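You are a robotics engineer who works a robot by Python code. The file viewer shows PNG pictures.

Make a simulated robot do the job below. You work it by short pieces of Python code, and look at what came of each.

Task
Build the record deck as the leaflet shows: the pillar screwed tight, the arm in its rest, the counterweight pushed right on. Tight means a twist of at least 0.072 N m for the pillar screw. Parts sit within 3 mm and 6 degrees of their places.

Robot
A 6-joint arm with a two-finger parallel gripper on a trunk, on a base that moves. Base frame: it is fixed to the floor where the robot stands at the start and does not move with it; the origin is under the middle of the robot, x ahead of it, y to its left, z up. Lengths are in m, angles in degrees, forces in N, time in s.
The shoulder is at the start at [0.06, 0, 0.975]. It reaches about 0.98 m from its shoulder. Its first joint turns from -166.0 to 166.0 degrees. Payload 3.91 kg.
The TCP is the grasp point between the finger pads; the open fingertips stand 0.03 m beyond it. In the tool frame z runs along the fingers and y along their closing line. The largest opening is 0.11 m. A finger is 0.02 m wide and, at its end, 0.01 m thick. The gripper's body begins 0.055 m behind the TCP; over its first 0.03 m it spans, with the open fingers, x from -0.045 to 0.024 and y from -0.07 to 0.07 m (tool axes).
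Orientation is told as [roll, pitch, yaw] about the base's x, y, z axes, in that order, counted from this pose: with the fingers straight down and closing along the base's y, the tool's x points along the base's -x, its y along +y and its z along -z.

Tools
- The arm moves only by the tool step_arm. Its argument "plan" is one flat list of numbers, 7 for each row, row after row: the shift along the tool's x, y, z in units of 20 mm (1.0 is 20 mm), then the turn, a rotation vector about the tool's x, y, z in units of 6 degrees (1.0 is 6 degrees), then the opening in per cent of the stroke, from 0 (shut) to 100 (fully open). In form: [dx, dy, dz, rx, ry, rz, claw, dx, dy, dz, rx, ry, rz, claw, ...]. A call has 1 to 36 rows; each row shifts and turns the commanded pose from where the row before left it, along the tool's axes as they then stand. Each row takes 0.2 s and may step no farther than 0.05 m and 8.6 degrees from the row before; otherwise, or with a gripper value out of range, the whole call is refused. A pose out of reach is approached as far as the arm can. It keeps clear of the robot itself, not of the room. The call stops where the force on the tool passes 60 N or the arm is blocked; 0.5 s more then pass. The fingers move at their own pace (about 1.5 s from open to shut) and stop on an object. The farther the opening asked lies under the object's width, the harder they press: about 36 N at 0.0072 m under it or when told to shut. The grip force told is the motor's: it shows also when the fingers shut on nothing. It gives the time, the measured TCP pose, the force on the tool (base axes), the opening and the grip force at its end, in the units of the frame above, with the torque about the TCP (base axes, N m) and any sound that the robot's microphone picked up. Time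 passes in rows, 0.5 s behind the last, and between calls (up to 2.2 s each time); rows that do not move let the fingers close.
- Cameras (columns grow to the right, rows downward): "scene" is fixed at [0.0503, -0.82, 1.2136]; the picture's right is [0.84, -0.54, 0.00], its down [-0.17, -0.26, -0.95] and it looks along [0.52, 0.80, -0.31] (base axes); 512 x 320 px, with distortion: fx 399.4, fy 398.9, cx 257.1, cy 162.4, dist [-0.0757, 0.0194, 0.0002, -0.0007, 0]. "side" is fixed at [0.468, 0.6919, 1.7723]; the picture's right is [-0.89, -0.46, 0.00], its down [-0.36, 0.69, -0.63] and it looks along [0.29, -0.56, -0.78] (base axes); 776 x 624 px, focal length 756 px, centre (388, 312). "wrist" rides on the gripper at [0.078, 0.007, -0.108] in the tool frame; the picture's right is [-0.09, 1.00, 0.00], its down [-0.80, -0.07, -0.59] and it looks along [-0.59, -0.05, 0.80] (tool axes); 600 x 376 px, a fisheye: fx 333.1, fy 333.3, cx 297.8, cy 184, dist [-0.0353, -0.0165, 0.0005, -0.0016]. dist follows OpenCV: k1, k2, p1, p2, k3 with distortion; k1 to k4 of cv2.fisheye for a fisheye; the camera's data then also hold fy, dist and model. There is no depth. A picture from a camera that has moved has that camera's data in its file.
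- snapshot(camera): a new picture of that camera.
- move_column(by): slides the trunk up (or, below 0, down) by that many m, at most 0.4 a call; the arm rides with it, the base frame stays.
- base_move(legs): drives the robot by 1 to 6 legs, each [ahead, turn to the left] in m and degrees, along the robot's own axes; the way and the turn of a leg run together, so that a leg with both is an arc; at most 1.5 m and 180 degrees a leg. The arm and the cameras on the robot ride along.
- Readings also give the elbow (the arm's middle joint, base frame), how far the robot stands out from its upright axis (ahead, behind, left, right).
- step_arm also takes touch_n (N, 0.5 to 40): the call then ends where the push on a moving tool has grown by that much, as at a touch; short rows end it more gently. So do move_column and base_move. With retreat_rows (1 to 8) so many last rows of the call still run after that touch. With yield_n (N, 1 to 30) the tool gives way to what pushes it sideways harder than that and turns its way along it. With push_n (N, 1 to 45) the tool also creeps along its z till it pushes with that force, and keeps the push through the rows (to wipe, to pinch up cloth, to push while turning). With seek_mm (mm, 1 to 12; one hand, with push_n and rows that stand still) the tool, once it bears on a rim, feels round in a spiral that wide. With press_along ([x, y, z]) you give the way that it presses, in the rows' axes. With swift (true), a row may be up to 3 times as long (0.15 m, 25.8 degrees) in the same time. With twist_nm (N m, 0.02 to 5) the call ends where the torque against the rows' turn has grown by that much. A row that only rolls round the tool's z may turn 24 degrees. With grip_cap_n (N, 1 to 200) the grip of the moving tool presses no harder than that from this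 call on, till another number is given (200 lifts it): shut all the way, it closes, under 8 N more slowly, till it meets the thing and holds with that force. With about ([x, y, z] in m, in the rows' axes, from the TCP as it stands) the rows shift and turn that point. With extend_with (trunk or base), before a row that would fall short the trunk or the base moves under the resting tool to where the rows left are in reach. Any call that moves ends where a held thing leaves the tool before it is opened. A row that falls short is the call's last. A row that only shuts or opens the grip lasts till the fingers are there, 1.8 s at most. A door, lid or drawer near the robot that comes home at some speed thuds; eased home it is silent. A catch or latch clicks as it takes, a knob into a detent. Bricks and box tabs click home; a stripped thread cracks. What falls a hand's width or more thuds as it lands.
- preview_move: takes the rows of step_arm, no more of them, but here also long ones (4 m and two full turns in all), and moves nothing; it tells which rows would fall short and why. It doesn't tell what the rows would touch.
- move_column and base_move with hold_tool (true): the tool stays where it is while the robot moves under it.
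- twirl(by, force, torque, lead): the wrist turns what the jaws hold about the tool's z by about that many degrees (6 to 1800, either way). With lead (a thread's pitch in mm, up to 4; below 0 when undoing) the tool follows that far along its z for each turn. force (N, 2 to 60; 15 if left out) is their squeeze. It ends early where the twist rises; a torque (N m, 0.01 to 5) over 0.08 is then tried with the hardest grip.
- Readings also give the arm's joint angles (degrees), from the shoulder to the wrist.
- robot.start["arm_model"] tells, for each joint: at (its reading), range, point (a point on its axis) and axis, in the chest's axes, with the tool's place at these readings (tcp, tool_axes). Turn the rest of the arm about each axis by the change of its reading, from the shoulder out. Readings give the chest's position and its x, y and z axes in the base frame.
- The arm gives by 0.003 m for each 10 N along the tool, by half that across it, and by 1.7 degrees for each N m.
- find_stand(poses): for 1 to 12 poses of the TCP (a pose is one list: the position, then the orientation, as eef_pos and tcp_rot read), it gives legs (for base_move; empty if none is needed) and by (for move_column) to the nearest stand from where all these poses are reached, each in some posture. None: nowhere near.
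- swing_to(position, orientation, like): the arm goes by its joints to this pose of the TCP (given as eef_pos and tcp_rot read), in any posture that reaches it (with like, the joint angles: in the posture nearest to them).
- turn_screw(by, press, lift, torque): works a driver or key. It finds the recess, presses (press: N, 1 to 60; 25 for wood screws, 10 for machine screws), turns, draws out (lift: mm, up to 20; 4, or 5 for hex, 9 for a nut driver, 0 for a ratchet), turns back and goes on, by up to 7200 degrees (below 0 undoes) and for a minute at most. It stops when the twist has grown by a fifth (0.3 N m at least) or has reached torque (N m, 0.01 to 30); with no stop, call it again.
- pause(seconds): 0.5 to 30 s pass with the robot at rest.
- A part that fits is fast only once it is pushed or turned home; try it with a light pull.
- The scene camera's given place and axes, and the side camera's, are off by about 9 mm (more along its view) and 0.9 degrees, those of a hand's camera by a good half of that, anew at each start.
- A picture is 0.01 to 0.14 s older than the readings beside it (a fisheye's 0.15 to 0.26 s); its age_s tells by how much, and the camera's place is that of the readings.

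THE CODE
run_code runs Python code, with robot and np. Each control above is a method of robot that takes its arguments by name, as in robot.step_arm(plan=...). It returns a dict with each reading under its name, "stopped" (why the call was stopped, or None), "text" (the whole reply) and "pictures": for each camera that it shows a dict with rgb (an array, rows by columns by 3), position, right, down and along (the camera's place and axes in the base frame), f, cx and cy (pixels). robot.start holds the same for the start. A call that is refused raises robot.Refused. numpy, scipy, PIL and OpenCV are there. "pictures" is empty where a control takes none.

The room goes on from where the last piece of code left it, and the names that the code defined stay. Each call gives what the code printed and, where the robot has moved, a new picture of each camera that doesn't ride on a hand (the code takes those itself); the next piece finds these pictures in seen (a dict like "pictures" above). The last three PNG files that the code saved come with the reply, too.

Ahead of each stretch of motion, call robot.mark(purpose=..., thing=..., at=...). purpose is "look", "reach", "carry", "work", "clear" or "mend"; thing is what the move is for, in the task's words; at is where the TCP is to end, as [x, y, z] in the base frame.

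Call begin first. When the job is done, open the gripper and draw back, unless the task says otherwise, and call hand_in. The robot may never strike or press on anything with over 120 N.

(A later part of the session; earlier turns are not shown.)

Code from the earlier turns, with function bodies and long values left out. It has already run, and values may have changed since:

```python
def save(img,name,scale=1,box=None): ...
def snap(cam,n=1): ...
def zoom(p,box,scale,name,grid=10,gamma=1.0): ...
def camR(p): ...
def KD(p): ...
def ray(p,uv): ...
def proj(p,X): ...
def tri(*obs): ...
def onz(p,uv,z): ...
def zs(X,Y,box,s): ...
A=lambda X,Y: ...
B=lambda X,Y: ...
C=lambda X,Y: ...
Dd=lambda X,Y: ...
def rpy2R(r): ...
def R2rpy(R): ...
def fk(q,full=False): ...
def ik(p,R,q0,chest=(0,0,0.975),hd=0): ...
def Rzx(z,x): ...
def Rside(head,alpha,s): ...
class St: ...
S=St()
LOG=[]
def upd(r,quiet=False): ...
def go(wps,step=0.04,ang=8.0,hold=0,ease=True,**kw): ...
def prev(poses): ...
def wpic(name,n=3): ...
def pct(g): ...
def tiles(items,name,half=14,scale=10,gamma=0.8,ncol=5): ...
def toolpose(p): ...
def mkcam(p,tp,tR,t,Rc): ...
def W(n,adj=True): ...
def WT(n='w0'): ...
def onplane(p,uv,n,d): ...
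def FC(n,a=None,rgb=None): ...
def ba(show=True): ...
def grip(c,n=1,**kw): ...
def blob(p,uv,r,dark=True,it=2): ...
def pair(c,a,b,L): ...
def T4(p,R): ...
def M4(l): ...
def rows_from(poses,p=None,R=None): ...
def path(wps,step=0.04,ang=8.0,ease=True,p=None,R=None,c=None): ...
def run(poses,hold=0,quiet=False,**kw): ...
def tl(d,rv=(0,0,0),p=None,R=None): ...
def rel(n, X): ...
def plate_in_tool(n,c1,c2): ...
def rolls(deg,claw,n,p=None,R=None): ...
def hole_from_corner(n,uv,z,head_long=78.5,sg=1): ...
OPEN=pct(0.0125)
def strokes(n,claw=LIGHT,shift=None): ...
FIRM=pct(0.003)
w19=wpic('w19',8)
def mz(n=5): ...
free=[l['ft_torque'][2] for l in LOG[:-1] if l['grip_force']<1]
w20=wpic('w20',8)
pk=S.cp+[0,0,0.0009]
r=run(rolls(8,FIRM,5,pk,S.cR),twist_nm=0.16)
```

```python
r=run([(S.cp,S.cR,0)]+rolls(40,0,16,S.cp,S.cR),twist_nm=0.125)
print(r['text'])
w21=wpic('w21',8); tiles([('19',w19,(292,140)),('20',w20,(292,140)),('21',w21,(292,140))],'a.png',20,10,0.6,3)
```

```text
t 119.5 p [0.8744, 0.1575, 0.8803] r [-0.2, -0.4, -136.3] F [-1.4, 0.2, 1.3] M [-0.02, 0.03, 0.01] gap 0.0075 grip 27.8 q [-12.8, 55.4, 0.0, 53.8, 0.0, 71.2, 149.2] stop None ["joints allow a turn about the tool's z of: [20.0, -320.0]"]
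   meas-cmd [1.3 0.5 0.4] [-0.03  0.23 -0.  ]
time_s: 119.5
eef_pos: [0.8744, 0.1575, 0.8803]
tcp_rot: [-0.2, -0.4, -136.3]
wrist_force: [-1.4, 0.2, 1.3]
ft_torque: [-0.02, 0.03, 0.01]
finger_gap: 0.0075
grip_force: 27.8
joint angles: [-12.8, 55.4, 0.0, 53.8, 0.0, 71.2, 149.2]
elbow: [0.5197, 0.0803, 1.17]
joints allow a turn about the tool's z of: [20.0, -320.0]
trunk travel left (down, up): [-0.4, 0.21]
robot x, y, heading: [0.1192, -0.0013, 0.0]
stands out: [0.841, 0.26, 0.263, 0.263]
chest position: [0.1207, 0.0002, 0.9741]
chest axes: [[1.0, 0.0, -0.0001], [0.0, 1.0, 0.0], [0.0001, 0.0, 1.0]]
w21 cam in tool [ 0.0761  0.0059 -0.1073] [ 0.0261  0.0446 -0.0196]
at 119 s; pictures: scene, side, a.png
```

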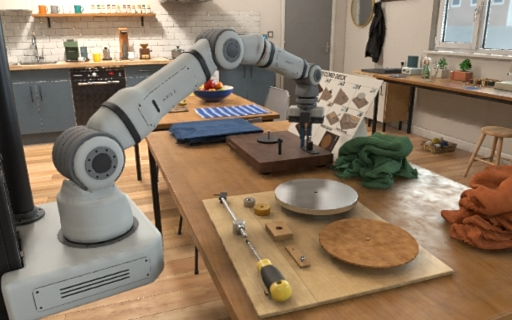

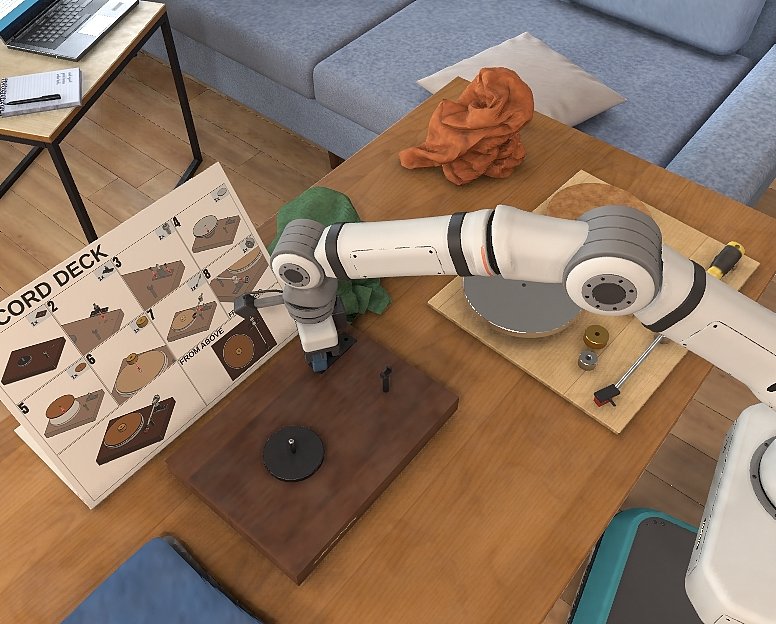

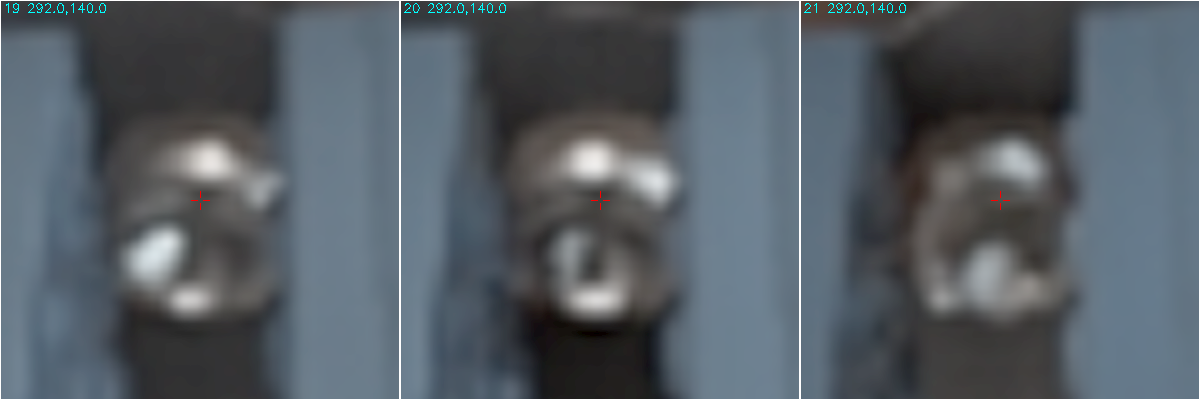

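```python
r=run(rolls(10,0,4,S.cp,S.cR),twist_nm=0.05)
for n,edge,near,far in (('w14',119.8,136,157.5),('w20',119.3,131.3,152)):
    z=0.0322 if n=='w14' else 0.0317
    print(n,onz(WT(),(291,edge),z),onz(WT(),(291,near),z),onz(WT(),(291,far),z-0.003))
```

```text
t 121.2 p [0.8746, 0.1575, 0.8803] r [-0.2, -0.5, -144.8] F [-0.4, 1.0, 1.5] M [0.0, 0.01, 0.03] gap 0.0075 grip 27.7 q [-12.8, 55.5, 0.0, 53.5, 0.1, 71.5, 157.6] stop stopped in row 4: the torque grew by the amount asked; the commanded pose is now the measured one ["joints allow a turn about the tool's z of: [10.0, -330.0]", 'stopped in row 4: the torque grew by the amount asked; the commanded pose is now the measured one']
   meas-cmd [1.5 0.5 0.4] [-0.02  0.33 -0.  ]
w14 [0.01   0.0006 0.0322] [ 0.002  -0.0002  0.0322] [-0.0075 -0.0011  0.0292]
w20 [0.0105 0.0006 0.0317] [0.0046 0.0001 0.0317] [-0.0043 -0.0008  0.0287]
at 121 s; pictures: scene, side
```

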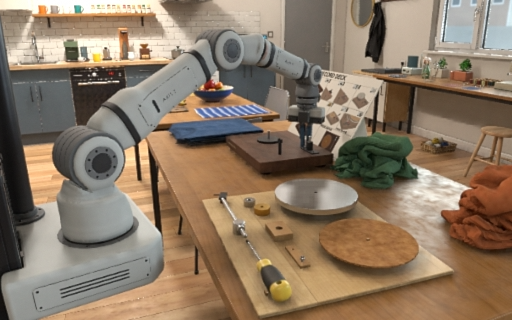

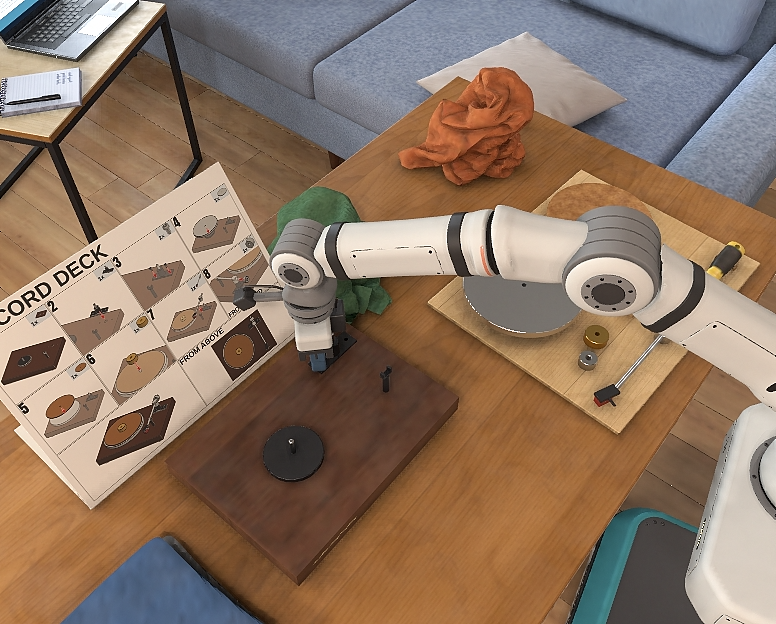

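```python
S.cp=S.p.copy(); S.cR=S.R.copy()
Rb=rpy2R([0,0,-70]); pk=np.array([0.8738,0.1575,0.8794])
P=[(S.cp,S.cR,OPEN),(S.cp,rpy2R([0,0,-144.8]),OPEN)]
P+=rolls(-75,OPEN,4,S.cp,P[-1][1]); P+=[(pk,P[-1][1],OPEN)]*2
r=run(P,twist_nm=0.2)
w22=wpic('w22',8); zoom(w22,(260,110,325,170),14,'a.png',10,0.7)
```

```text
t 123.2 p [0.8729, 0.1571, 0.8791] r [0.1, 0.0, -69.7] F [0.6, 0.4, -0.5] M [0.03, -0.01, 0.0] gap 0.0128 grip 0.1 q [-12.9, 54.8, 0.0, 55.1, -0.1, 70.0, 82.6] stop None ["joints allow a turn about the tool's z of: [90.0, -250.0]"]
   meas-cmd [-0.9 -0.4 -0.3] [ 0.03 -0.09  0.1 ]
w22 cam in tool [ 0.0785  0.0065 -0.1064] [ 0.0038 -0.1888  0.0042]
at 123 s; pictures: scene, side, a.png
```

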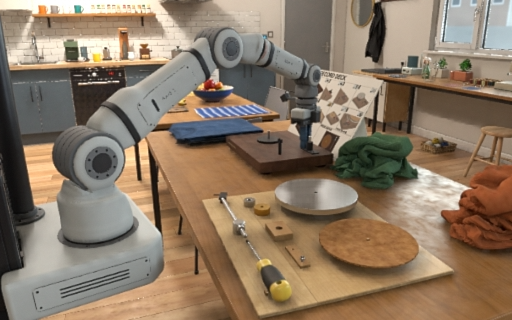

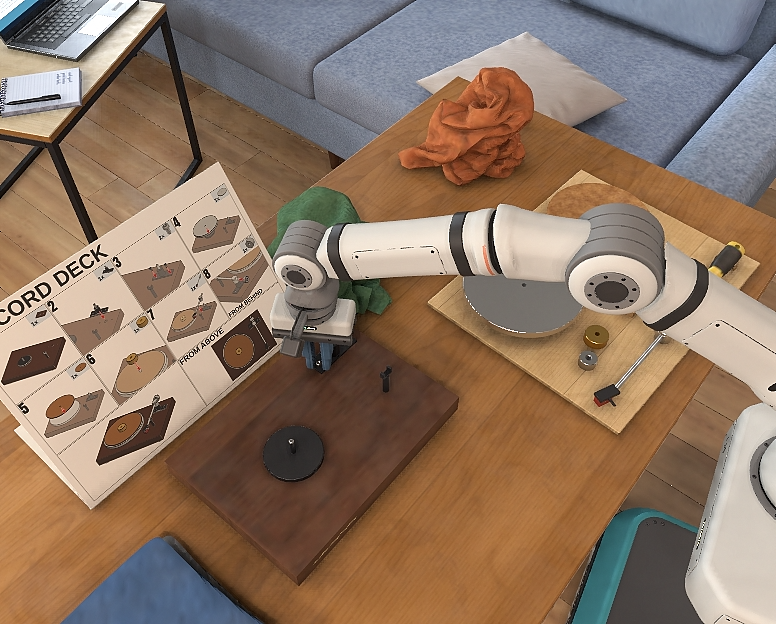

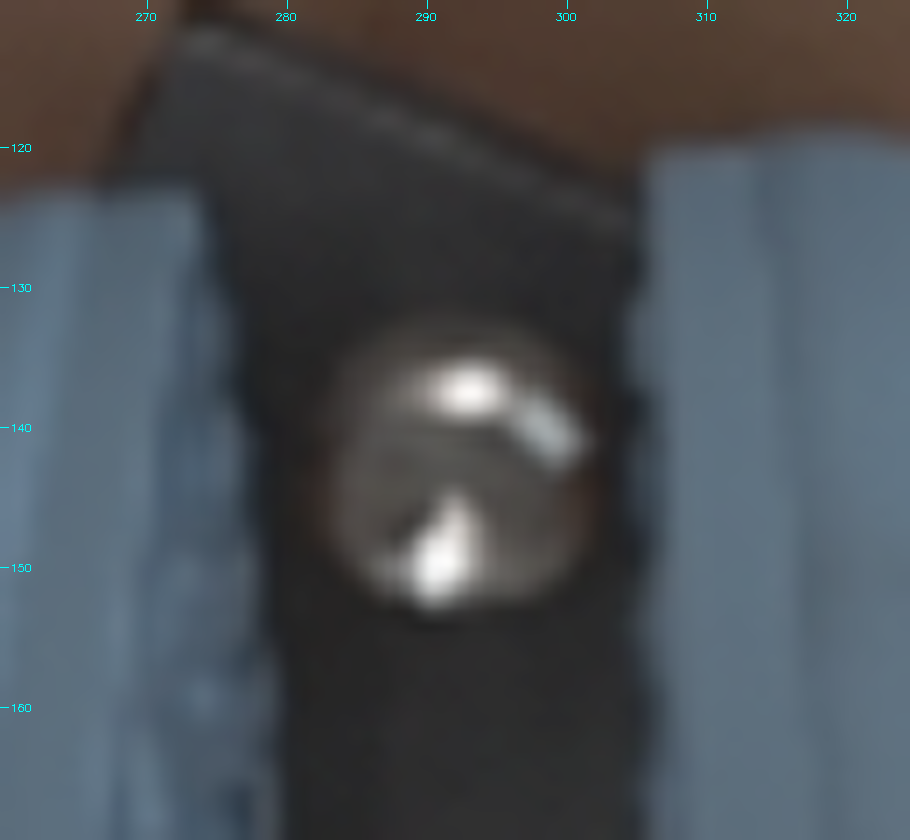

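```python
pk=S.cp+[0,0,0.0004]; Rb=S.cR.copy()
r=run([(pk,Rb,OPEN),(pk,Rb,0),(pk,Rb,0)])
r=run(rolls(72,0,24,pk,Rb),twist_nm=0.12)
w23=wpic('w23',8); zoom(w23,(260,110,325,170),14,'a.png',10,0.7);
```

```text
t 124.1 p [0.8736, 0.1584, 0.8797] r [0.1, 0.0, -69.8] F [1.2, 0.6, 0.4] M [-0.01, -0.04, 0.04] gap 0.0075 grip 35.7 q [-12.9, 54.9, 0.0, 54.9, -0.1, 70.1, 82.7] stop None ['mean force: [1.44, 0.87, 0.13]', "joints allow a turn about the tool's z of: [90.0, -250.0]"]
   meas-cmd [-0.2  0.9 -0.1] [ 0.03 -0.09  0.  ]
t 131.7 p [0.8737, 0.1581, 0.8799] r [0.2, 0.1, -141.5] F [2.6, -1.6, 1.6] M [-0.09, -0.1, 0.06] gap 0.0074 grip 35.7 q [-12.8, 54.8, 0.0, 55.0, 0.0, 70.0, 154.5] stop None ["joints allow a turn about the tool's z of: [10.0, -320.0]"]
   meas-cmd [-0.1  0.6  0.1] [-0.09 -0.2   0.3 ]
w23 cam in tool [ 0.0761  0.0067 -0.1069] [0.2214 0.0978 0.0859]
at 132 s; pictures: scene, side, a.png
```

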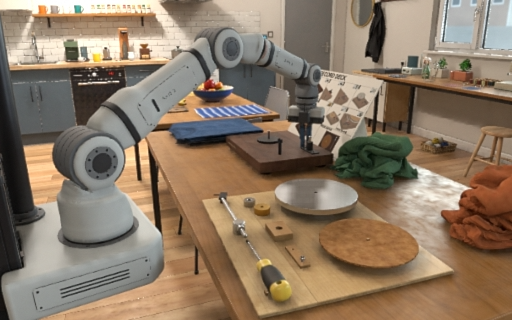

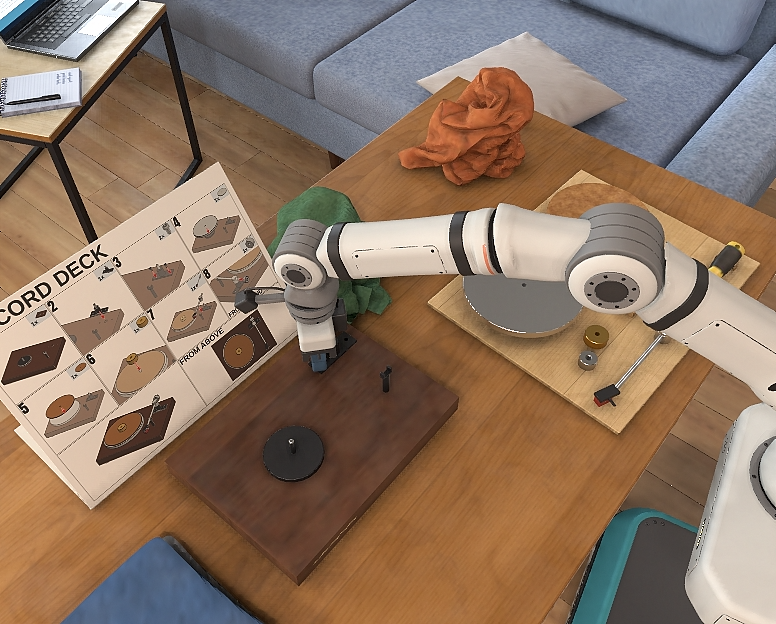

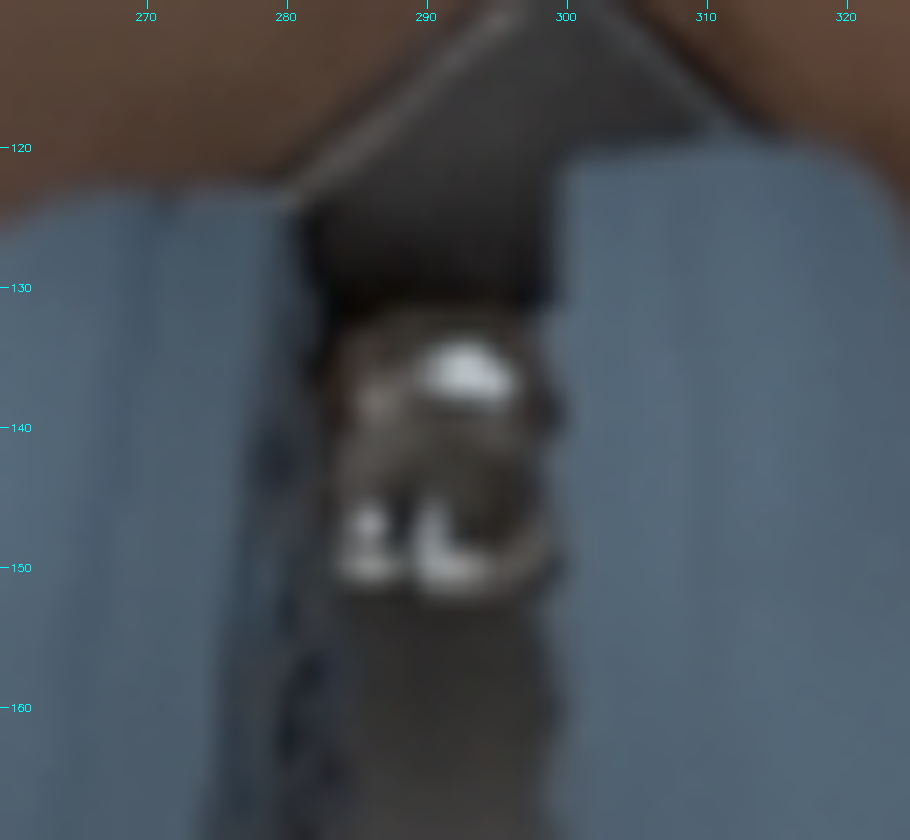

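```python
pk=S.cp.copy()
P=[(pk,S.cR,OPEN)]+rolls(-72,OPEN,3,pk,S.cR); P+=[(pk,P[-1][1],OPEN)]
run(P,twist_nm=0.2)
w24=wpic('w24',8); tiles([('22',w22,(292,142)),('24',w24,(292,142))],'a.png',15,16,0.7,2)
grip(0)
for tq in (0.075,0.09,0.105):
    y0=S.last['tcp_rot'][2]; room=y0+143
    if room<12: break
    n=int(min(room,30)//2.5)
    r=run(rolls(2.5*n,0,n,S.cp,S.cR),twist_nm=tq); print('==',tq,'turned',y0-r['tcp_rot'][2],r['stopped'])
    if not r['stopped']: break
    S.cp=S.p.copy(); S.cR=S.R.copy()
```

```text
t 133.2 p [0.8735, 0.158, 0.8797] r [0.2, 0.1, -69.4] F [0.0, -0.7, 0.0] M [0.02, -0.02, 0.01] gap 0.0125 grip 0.1 q [-12.8, 54.9, 0.0, 54.8, 0.2, 70.2, 82.3] stop None ["joints allow a turn about the tool's z of: [90.0, -250.0]"]
   meas-cmd [-0.3  0.5 -0.1] [ 0.16 -0.15  0.4 ]
w24 cam in tool [ 0.0782  0.0067 -0.1085] [ 0.146  -0.0088  0.1037]
t 134.0 p [0.8737, 0.1582, 0.8796] r [0.2, 0.1, -69.5] F [-0.8, 0.2, 0.7] M [0.03, 0.02, 0.03] gap 0.0075 grip 36.1 q [-12.8, 55.0, 0.0, 54.7, 0.2, 70.3, 82.3] stop None ['mean force: [0.24, 0.06, 0.18]', "joints allow a turn about the tool's z of: [90.0, -250.0]"]
t 134.9 p [0.8737, 0.1582, 0.8798] r [0.0, 0.2, -71.7] F [-1.3, 0.2, 1.5] M [-0.06, 0.03, 0.01] gap 0.0075 grip 36.2 q [-12.8, 55.0, 0.0, 54.5, 0.2, 70.5, 84.4] stop stopped in row 3: the torque grew by the amount asked; the commanded pose is now the measured one ["joints allow a turn about the tool's z of: [80.0, -250.0]", 'stopped in row 3: the torque grew by the amount asked; the commanded pose is now the measured one']
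   meas-cmd [-0.1  0.7  0. ] [ 0.19  0.06 -0.02]
== 0.075 turned 2.200000000000003 stopped in row 3: the torque grew by the amount asked; the commanded pose is now the measured one
t 135.8 p [0.8738, 0.1583, 0.8799] r [-0.2, 0.2, -72.8] F [-0.4, -0.9, 1.6] M [-0.05, -0.02, -0.02] gap 0.0075 grip 35.9 q [-12.8, 55.1, 0.0, 54.3, 0.1, 70.7, 85.5] stop stopped in row 2: the torque grew by the amount asked; the commanded pose is now the measured one ["joints allow a turn about the tool's z of: [80.0, -250.0]", 'stopped in row 2: the torque grew by the amount asked; the commanded pose is now the measured one']
   meas-cmd [0.1 0.1 0.1] [-0.06  0.19  0.03]
== 0.09 turned 1.0999999999999943 stopped in row 2: the torque grew by the amount asked; the commanded pose is now the measured one
t 136.6 p [0.8738, 0.1583, 0.8799] r [-0.1, 0.1, -74.0] F [-1.0, -0.6, 0.4] M [0.0, 0.06, 0.03] gap 0.0075 grip 36.1 q [-12.8, 55.2, 0.0, 54.3, 0.1, 70.7, 86.8] stop stopped in row 3: the torque grew by the amount asked; the commanded pose is now the measured one ["joints allow a turn about the tool's z of: [80.0, -260.0]", 'stopped in row 3: the torque grew by the amount asked; the commanded pose is now the measured one']
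   meas-cmd [0. 0. 0.] [-0.06 -0.13  0.05]
== 0.105 turned 1.2000000000000028 stopped in row 3: the torque grew by the amount asked; the commanded pose is now the measured one
at 137 s; pictures: scene, side, a.png
```

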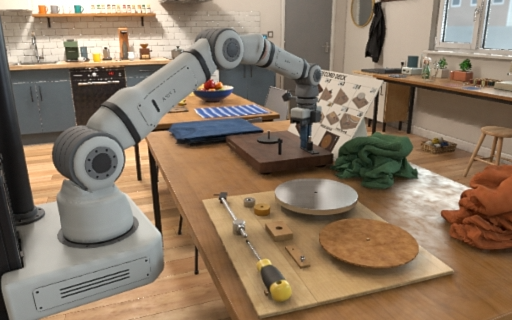

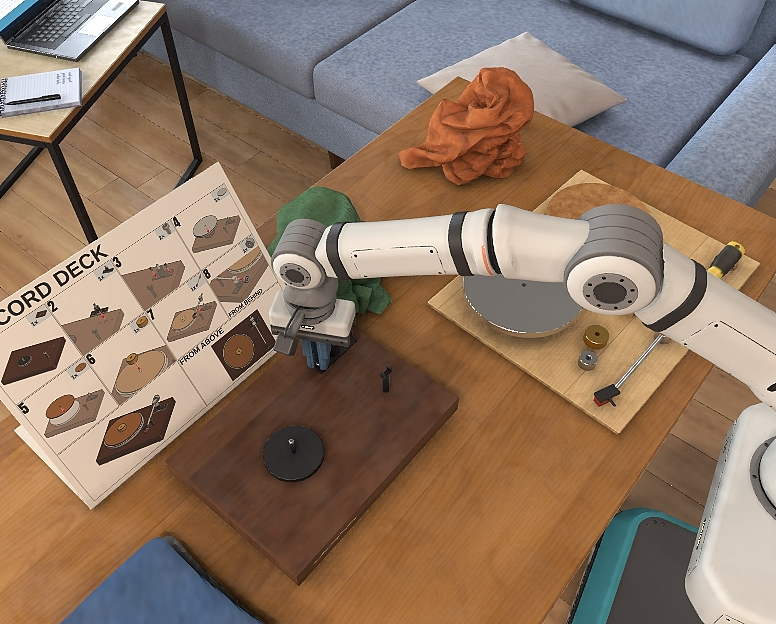

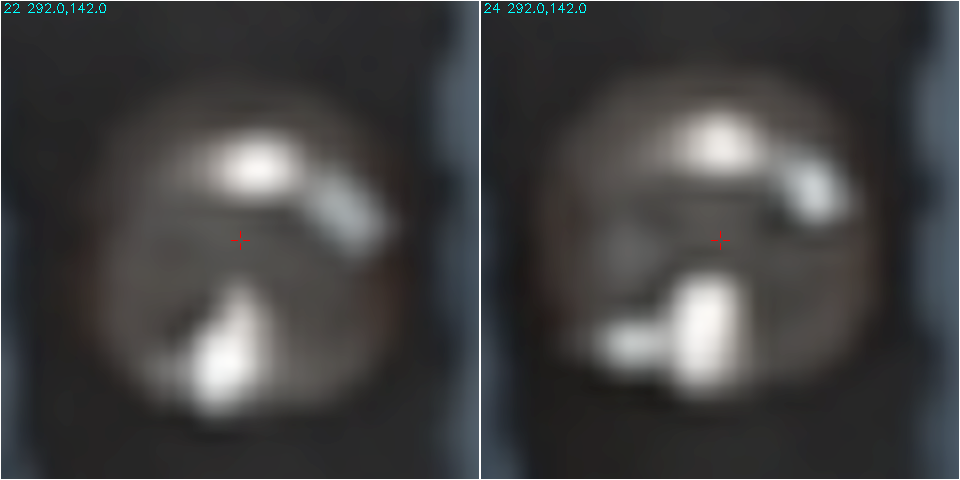

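```python
robot.mark(purpose='clear',thing='pillar screw',at=(S.p+[0,0,0.055]).tolist())
grip(pct(0.014))
S.cR=rpy2R([-0.05,0.1,-74.0]); s2=np.array([0.4669,-0.3325,0.8187]); Rs2=rpy2R([0,0,25])
robot.mark(purpose='reach',thing='pillar screw',at=[0.4669,-0.3325,0.844])
P=path([(S.cp+[0,0,0.06],None,13),((0.80,0.07,0.965),rpy2R([0,0,-58]),16),((0.51,-0.29,0.925),rpy2R([0,0,20]),18),(s2+[0,0,0.052],Rs2,18)],step=0.045,ang=8.4)
prev(P); run(P,hold=2)
w25=wpic('w25',6); save(w25['rgb'],'a.png',2); zoom(w25,(250,80,340,160),12,'b.png',10,0.8)
print(proj(W('w25'),s2))
```

```text
t 137.1 p [0.8741, 0.1583, 0.8794] r [-0.1, 0.2, -73.9] F [0.1, 0.2, 0.3] M [-0.03, 0.02, -0.04] gap 0.0145 grip 0.0 q [-12.8, 55.2, 0.0, 54.2, 0.2, 70.8, 86.8] stop None ['mean force: [-0.31, -0.29, 0.73]', "joints allow a turn about the tool's z of: [80.0, -260.0]"]
18 rows: every row is in reach
t 141.2 p [0.4643, -0.3314, 0.8724] r [0.2, 0.0, 24.6] F [-0.2, -0.3, 0.0] M [0.02, 0.04, -0.01] gap 0.0193 grip 0.0 q [49.4, 20.0, 0.0, 120.3, -0.1, 39.8, -74.0] stop None ['mean force: [0.02, -0.61, 0.07]', "joints allow a turn about the tool's z of: [240.0, -90.0]"]
   meas-cmd [-2.6  1.1  1.7] [ 0.18  0.08 -0.4 ]
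w25 cam in tool [ 0.0785  0.0052 -0.108 ] [ 0.0094  0.1478 -0.1542]
[289.6027 122.0637]
at 141 s; pictures: scene, side, a.png, b.png
```

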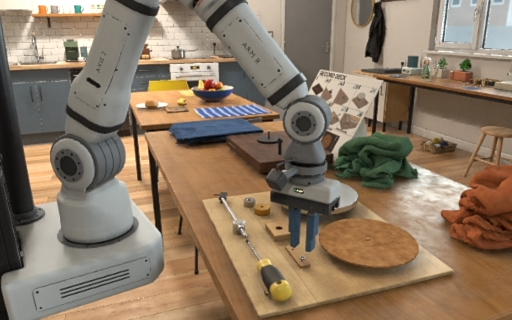

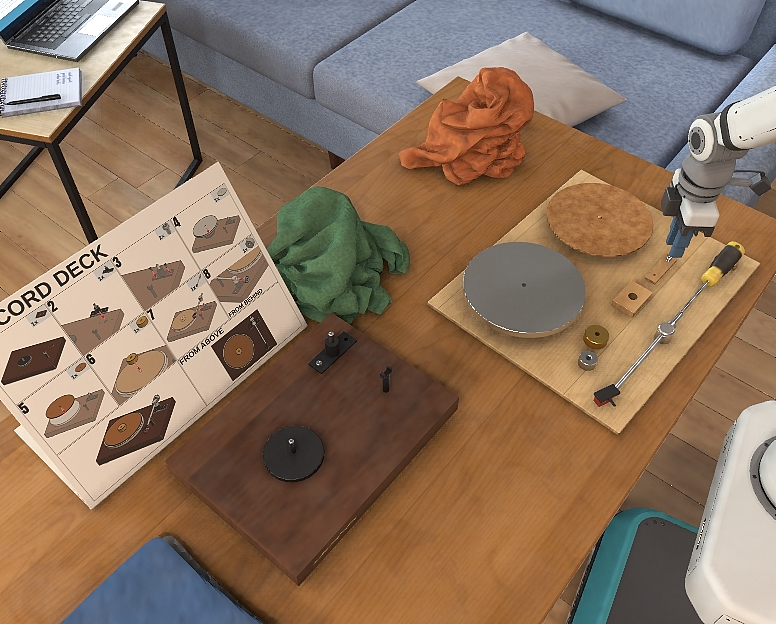

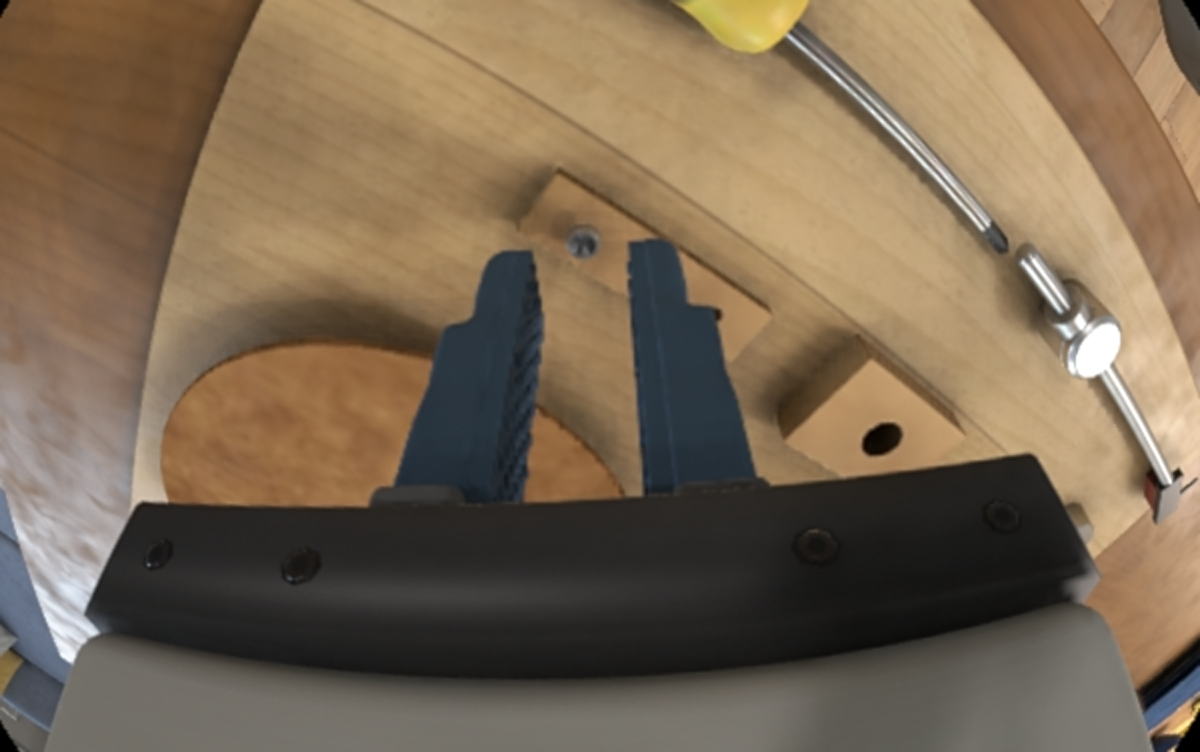

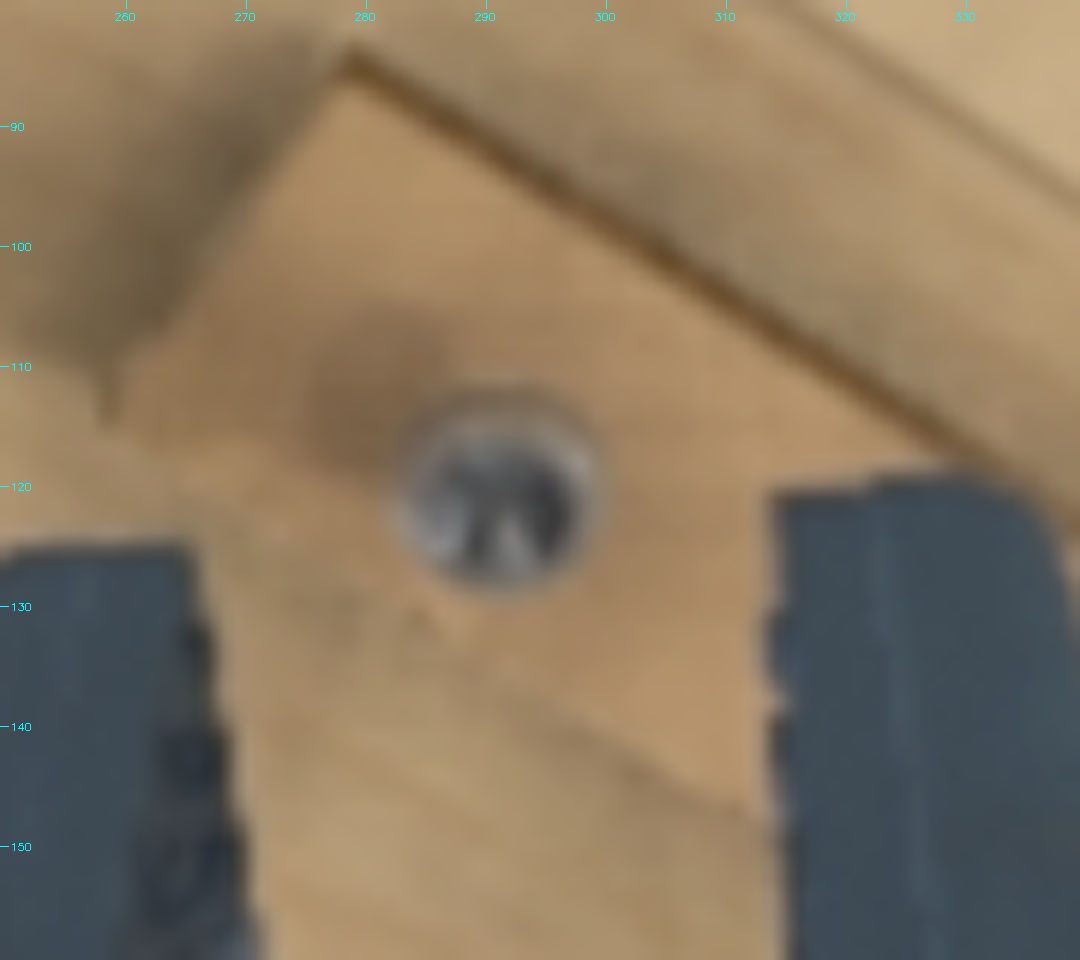

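```python
X=onz(W('w25'),(291,120.9),0.8185); d=rel('w25',X); print(X,d)
go([(S.cp+S.cR@(d-[0,0,0.0272]),None,18)],step=0.012,hold=2)
w26=wpic('w26',6); zoom(w26,(250,105,335,175),12,'a.png',10,0.8); print(proj(WT(),np.array([0,0,0.0272])))
```

```text
[ 0.4661 -0.332   0.8185] [-0.0009 -0.001   0.0541]
t 142.5 p [0.4666, -0.3324, 0.8442] r [0.2, 0.0, 24.5] F [0.2, 0.6, 0.1] M [0.02, 0.0, 0.01] gap 0.0193 grip 0.2 q [49.2, 23.2, 0.0, 121.0, -0.2, 35.9, -73.7] stop None ['mean force: [0.11, -0.27, 0.45]', "joints allow a turn about the tool's z of: [240.0, -100.0]"]
   meas-cmd [-1.5  0.6  0.4] [ 0.18  0.08 -0.5 ]
w26 cam in tool [ 0.0778  0.0076 -0.1089] [ 0.1126  0.107  -0.252 ]
[291.7426 145.3068]
at 143 s; pictures: scene, side, a.png
```

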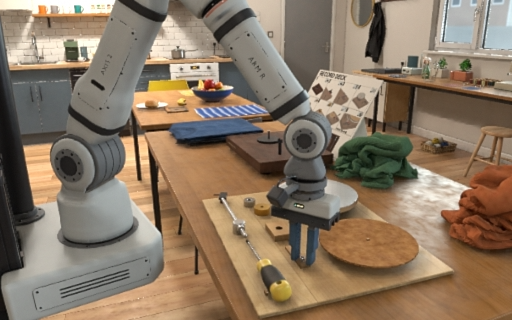

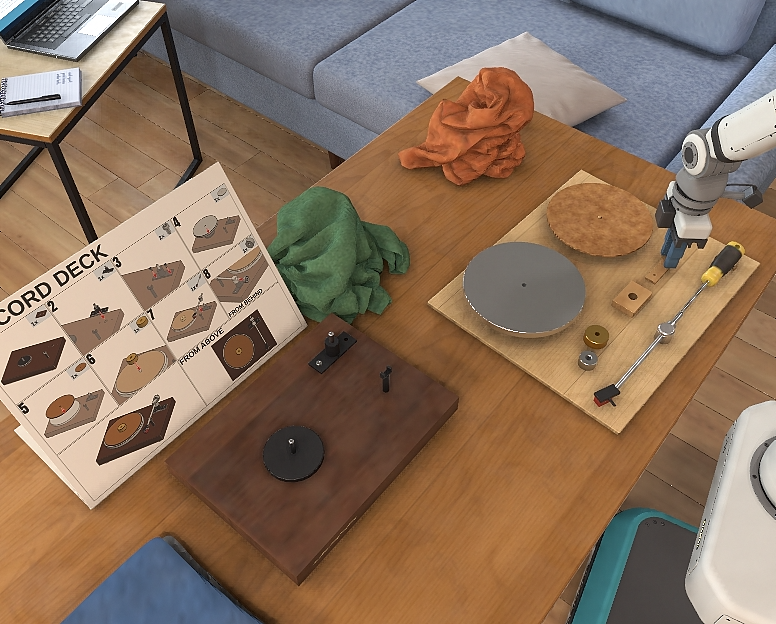

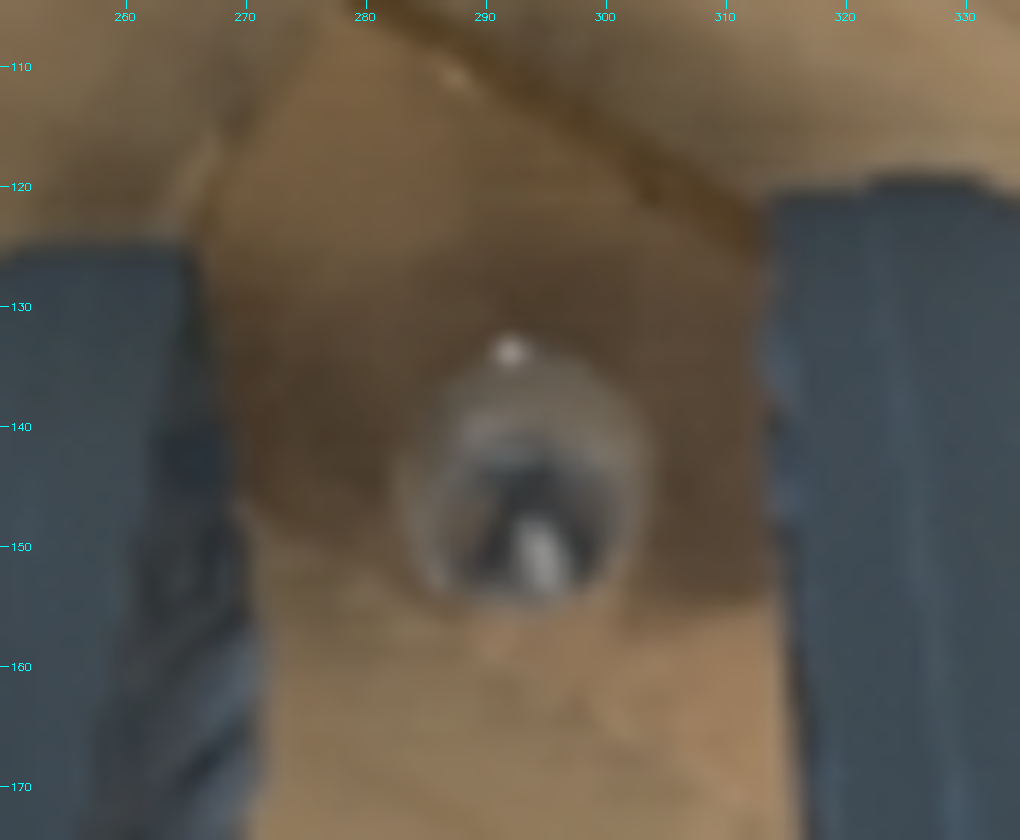

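```python
p_,R_=tl((0.0004,0.0006,0))
run([(p_,R_,16),(p_,R_,0)])
assert 0.006<S.gap<0.009
hR=np.array([0.8737,0.1577,0.847])-0.06*np.array([np.cos(np.radians(78.6)),np.sin(np.radians(78.6)),0]); print(hR)
RsR=rpy2R([0,0,90])
robot.mark(purpose='carry',thing='pillar screw',at=(hR+[0,0,0.033]).tolist())
P=path([(S.cp+[0,0,0.03],None),((0.515,-0.28,0.93),rpy2R([0,0,32])),((0.825,0.06,0.96),RsR),(hR+[0,0,0.092],RsR),(hR+[0,0,0.052],RsR)],step=0.045)
prev(P); run(P,hold=2)
w27=wpic('w27',8); save(w27['rgb'],'a.png',2); zoom(w27,(250,80,335,170),12,'b.png',10,0.6); print(proj(W('w27'),hR))
```

```text
t 143.5 p [0.4648, -0.3326, 0.844] r [0.2, 0.0, 24.5] F [-0.4, 1.4, -0.1] M [0.0, 0.01, 0.03] gap 0.0079 grip 35.5 q [49.3, 23.1, 0.0, 121.2, -0.2, 35.8, -73.8] stop None ["joints allow a turn about the tool's z of: [240.0, -100.0]"]
   meas-cmd [-2.7  0.1  0.2] [ 0.18  0.08 -0.5 ]
[0.8618 0.0989 0.847 ]
17 rows: every row is in reach
t 147.4 p [0.8614, 0.0967, 0.8982] r [0.1, 0.0, 89.7] F [-0.5, 0.1, 0.9] M [-0.02, 0.0, 0.03] gap 0.0079 grip 36.1 q [-8.2, 49.8, 0.0, 61.6, 0.0, 68.6, -81.6] stop None ['mean force: [-0.14, 0.21, 0.04]', "joints allow a turn about the tool's z of: [250.0, -90.0]"]
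   meas-cmd [-0.4 -2.2 -0.8] [ 0.   0.1 -0.3]
w27 cam in tool [ 0.0762  0.0068 -0.1087] [ 0.034   0.0478 -0.0789]
[291.2944 122.0133]
at 147 s; pictures: scene, side, a.png, b.png
```

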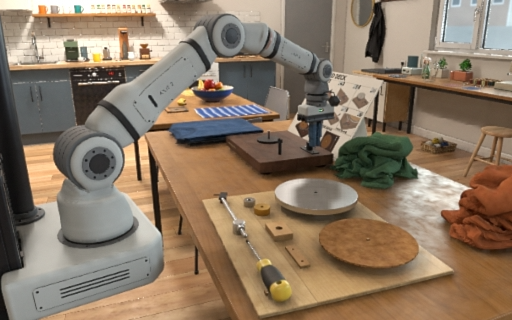

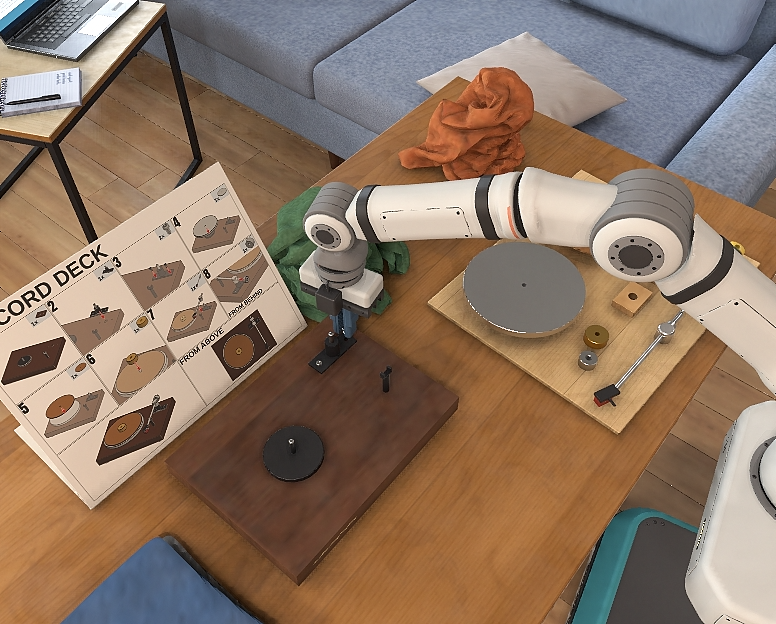

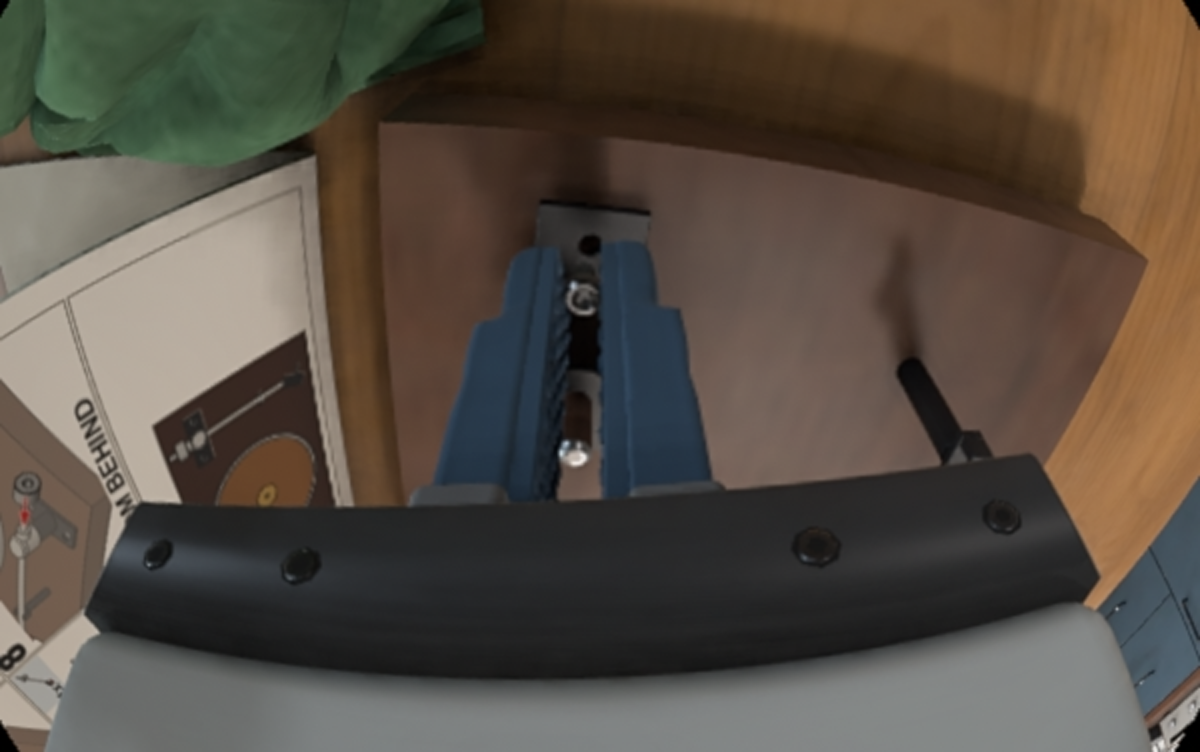

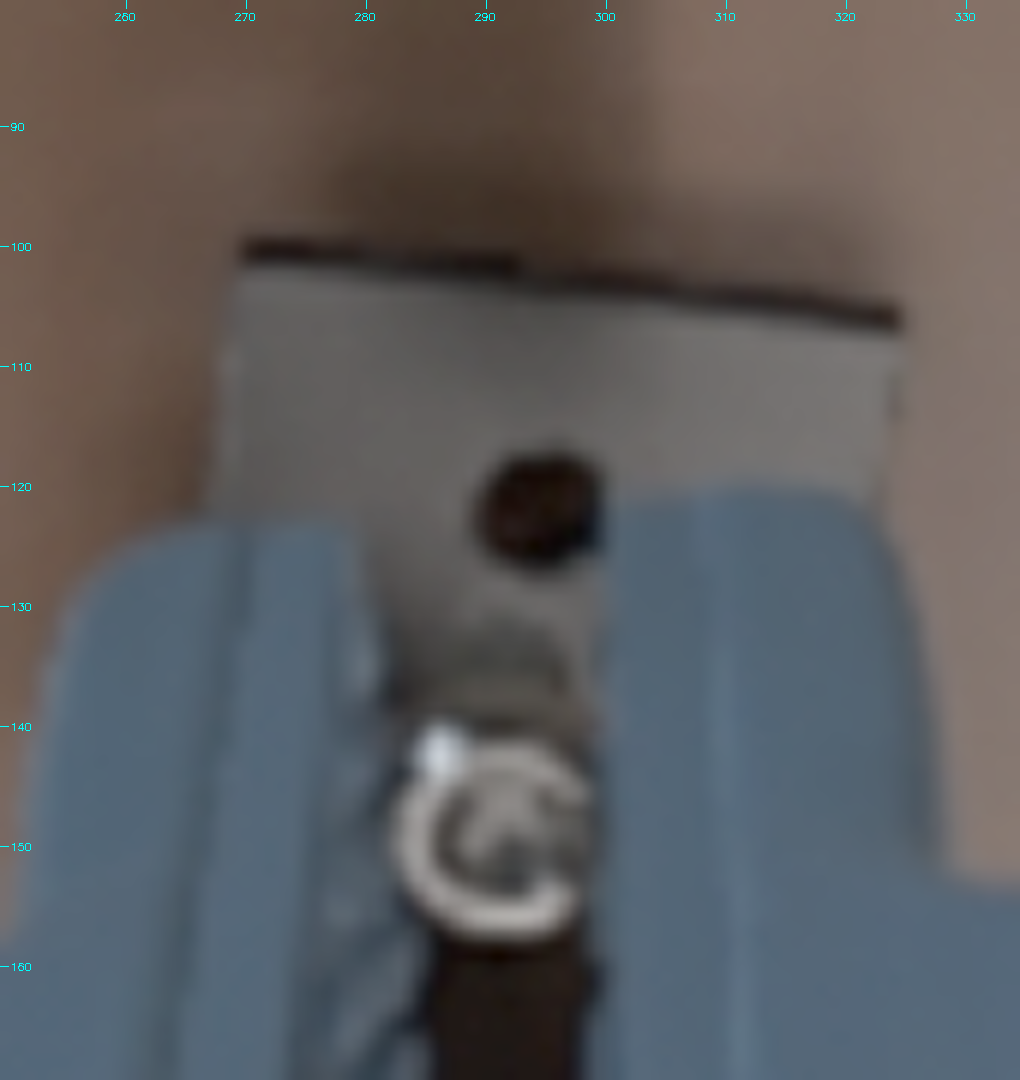

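```python
h=plate_in_tool('w27',(269,101.7),(324.8,107.3)); hz=0.0512; h2=onz(WT(),(294.6,122),hz); print(h,h2)
go([tl((h2[0]+0.0002,h2[1]+0.0001,hz-0.0435))],step=0.005,hold=2)
w28=wpic('w28',8); zoom(w28,(250,90,335,170),12,'a.png',10,0.6); print(proj(WT(),np.array([-0.0002,-0.0001,0.0435])))
```

```text
[-0.0022  0.0009  0.0546] [-0.0003  0.0009  0.0512]
t 148.7 p [0.8606, 0.0985, 0.8913] r [0.2, 0.0, 89.7] F [-0.5, 0.7, 0.2] M [0.01, 0.01, 0.0] gap 0.0079 grip 35.4 q [-8.3, 50.1, 0.0, 62.2, 0.0, 67.7, -81.5] stop None ['mean force: [0.3, -0.13, -0.02]', "joints allow a turn about the tool's z of: [250.0, -90.0]"]
   meas-cmd [-0.2 -0.5  0. ] [ 0.   0.2 -0.3]
w28 cam in tool [ 0.0777  0.0069 -0.1075] [ 0.123   0.0052 -0.0924]
[292.2458 128.9242]
at 149 s; pictures: scene, side, a.png
```

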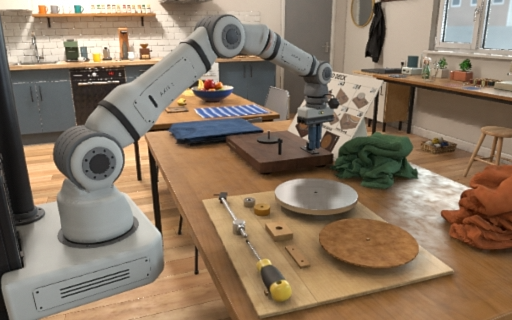

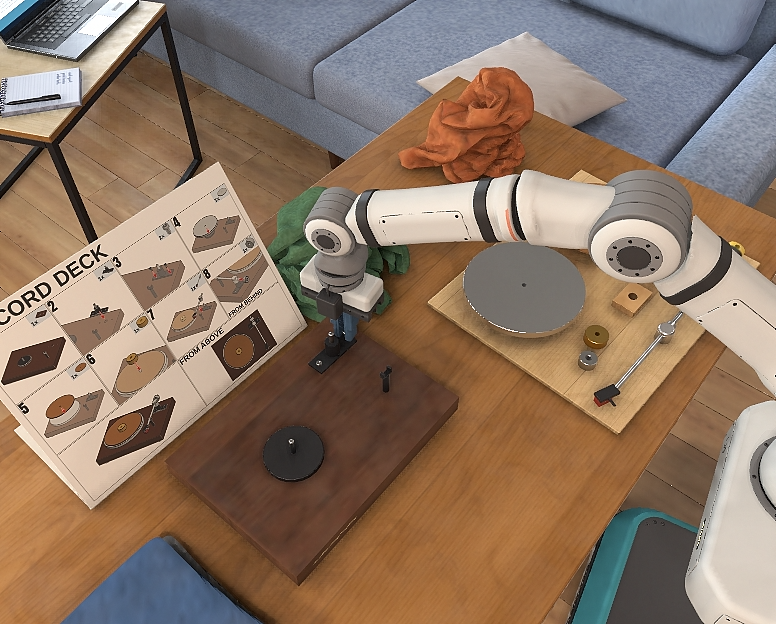

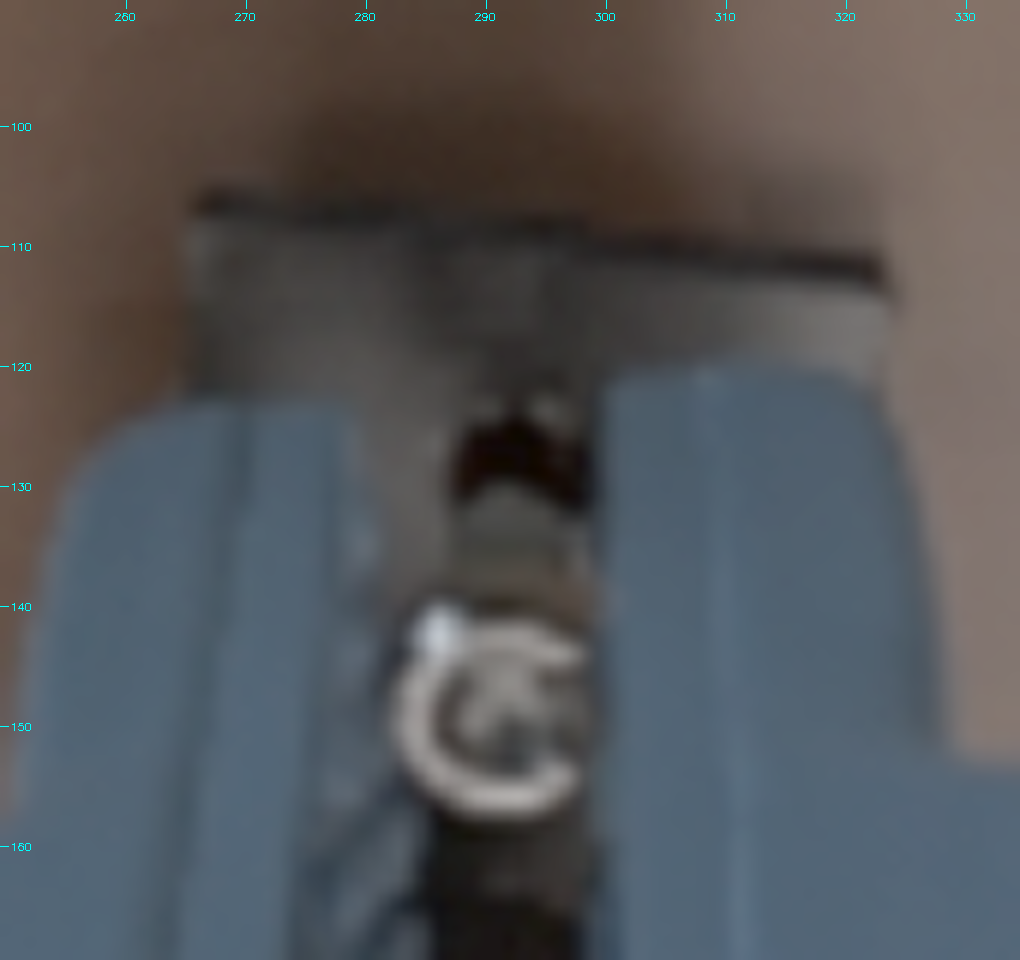

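```python
z0=S.cp[2]
run(path([tl((-0.0003,0.0002,0.003)),tl((-0.0003,0.0002,0.015))],step=0.001,ease=False),touch_n=2.5)
print('down',z0-S.cp[2])
w29=wpic('w29',8); zoom(w29,(250,90,335,170),12,'a.png',10,0.6);
```

```text
t 152.1 p [0.8618, 0.0995, 0.8809] r [0.2, 0.0, 89.7] F [-0.1, 0.3, -2.1] M [0.01, 0.01, -0.01] gap 0.0079 grip 35.6 q [-8.2, 50.7, 0.0, 63.0, 0.1, 66.4, -81.5] stop stopped in row 14: the force on the tool changed by as much as was asked; the commanded pose now lies on the row's line, as far along as the tool got ["joints allow a turn about the tool's z of: [250.0, -90.0]", "stopped in row 14: the force on the tool changed by as much as was asked; the commanded pose now lies on the row's line, as far along as the tool got"]
   meas-cmd [ 1.2  0.2 -0. ] [ 0.   0.2 -0.3]
down 0.010398640971775786
w29 cam in tool [ 0.0798  0.0097 -0.1069] [ 0.0796 -0.0463 -0.0294]
at 152 s; pictures: scene, side, a.png
```

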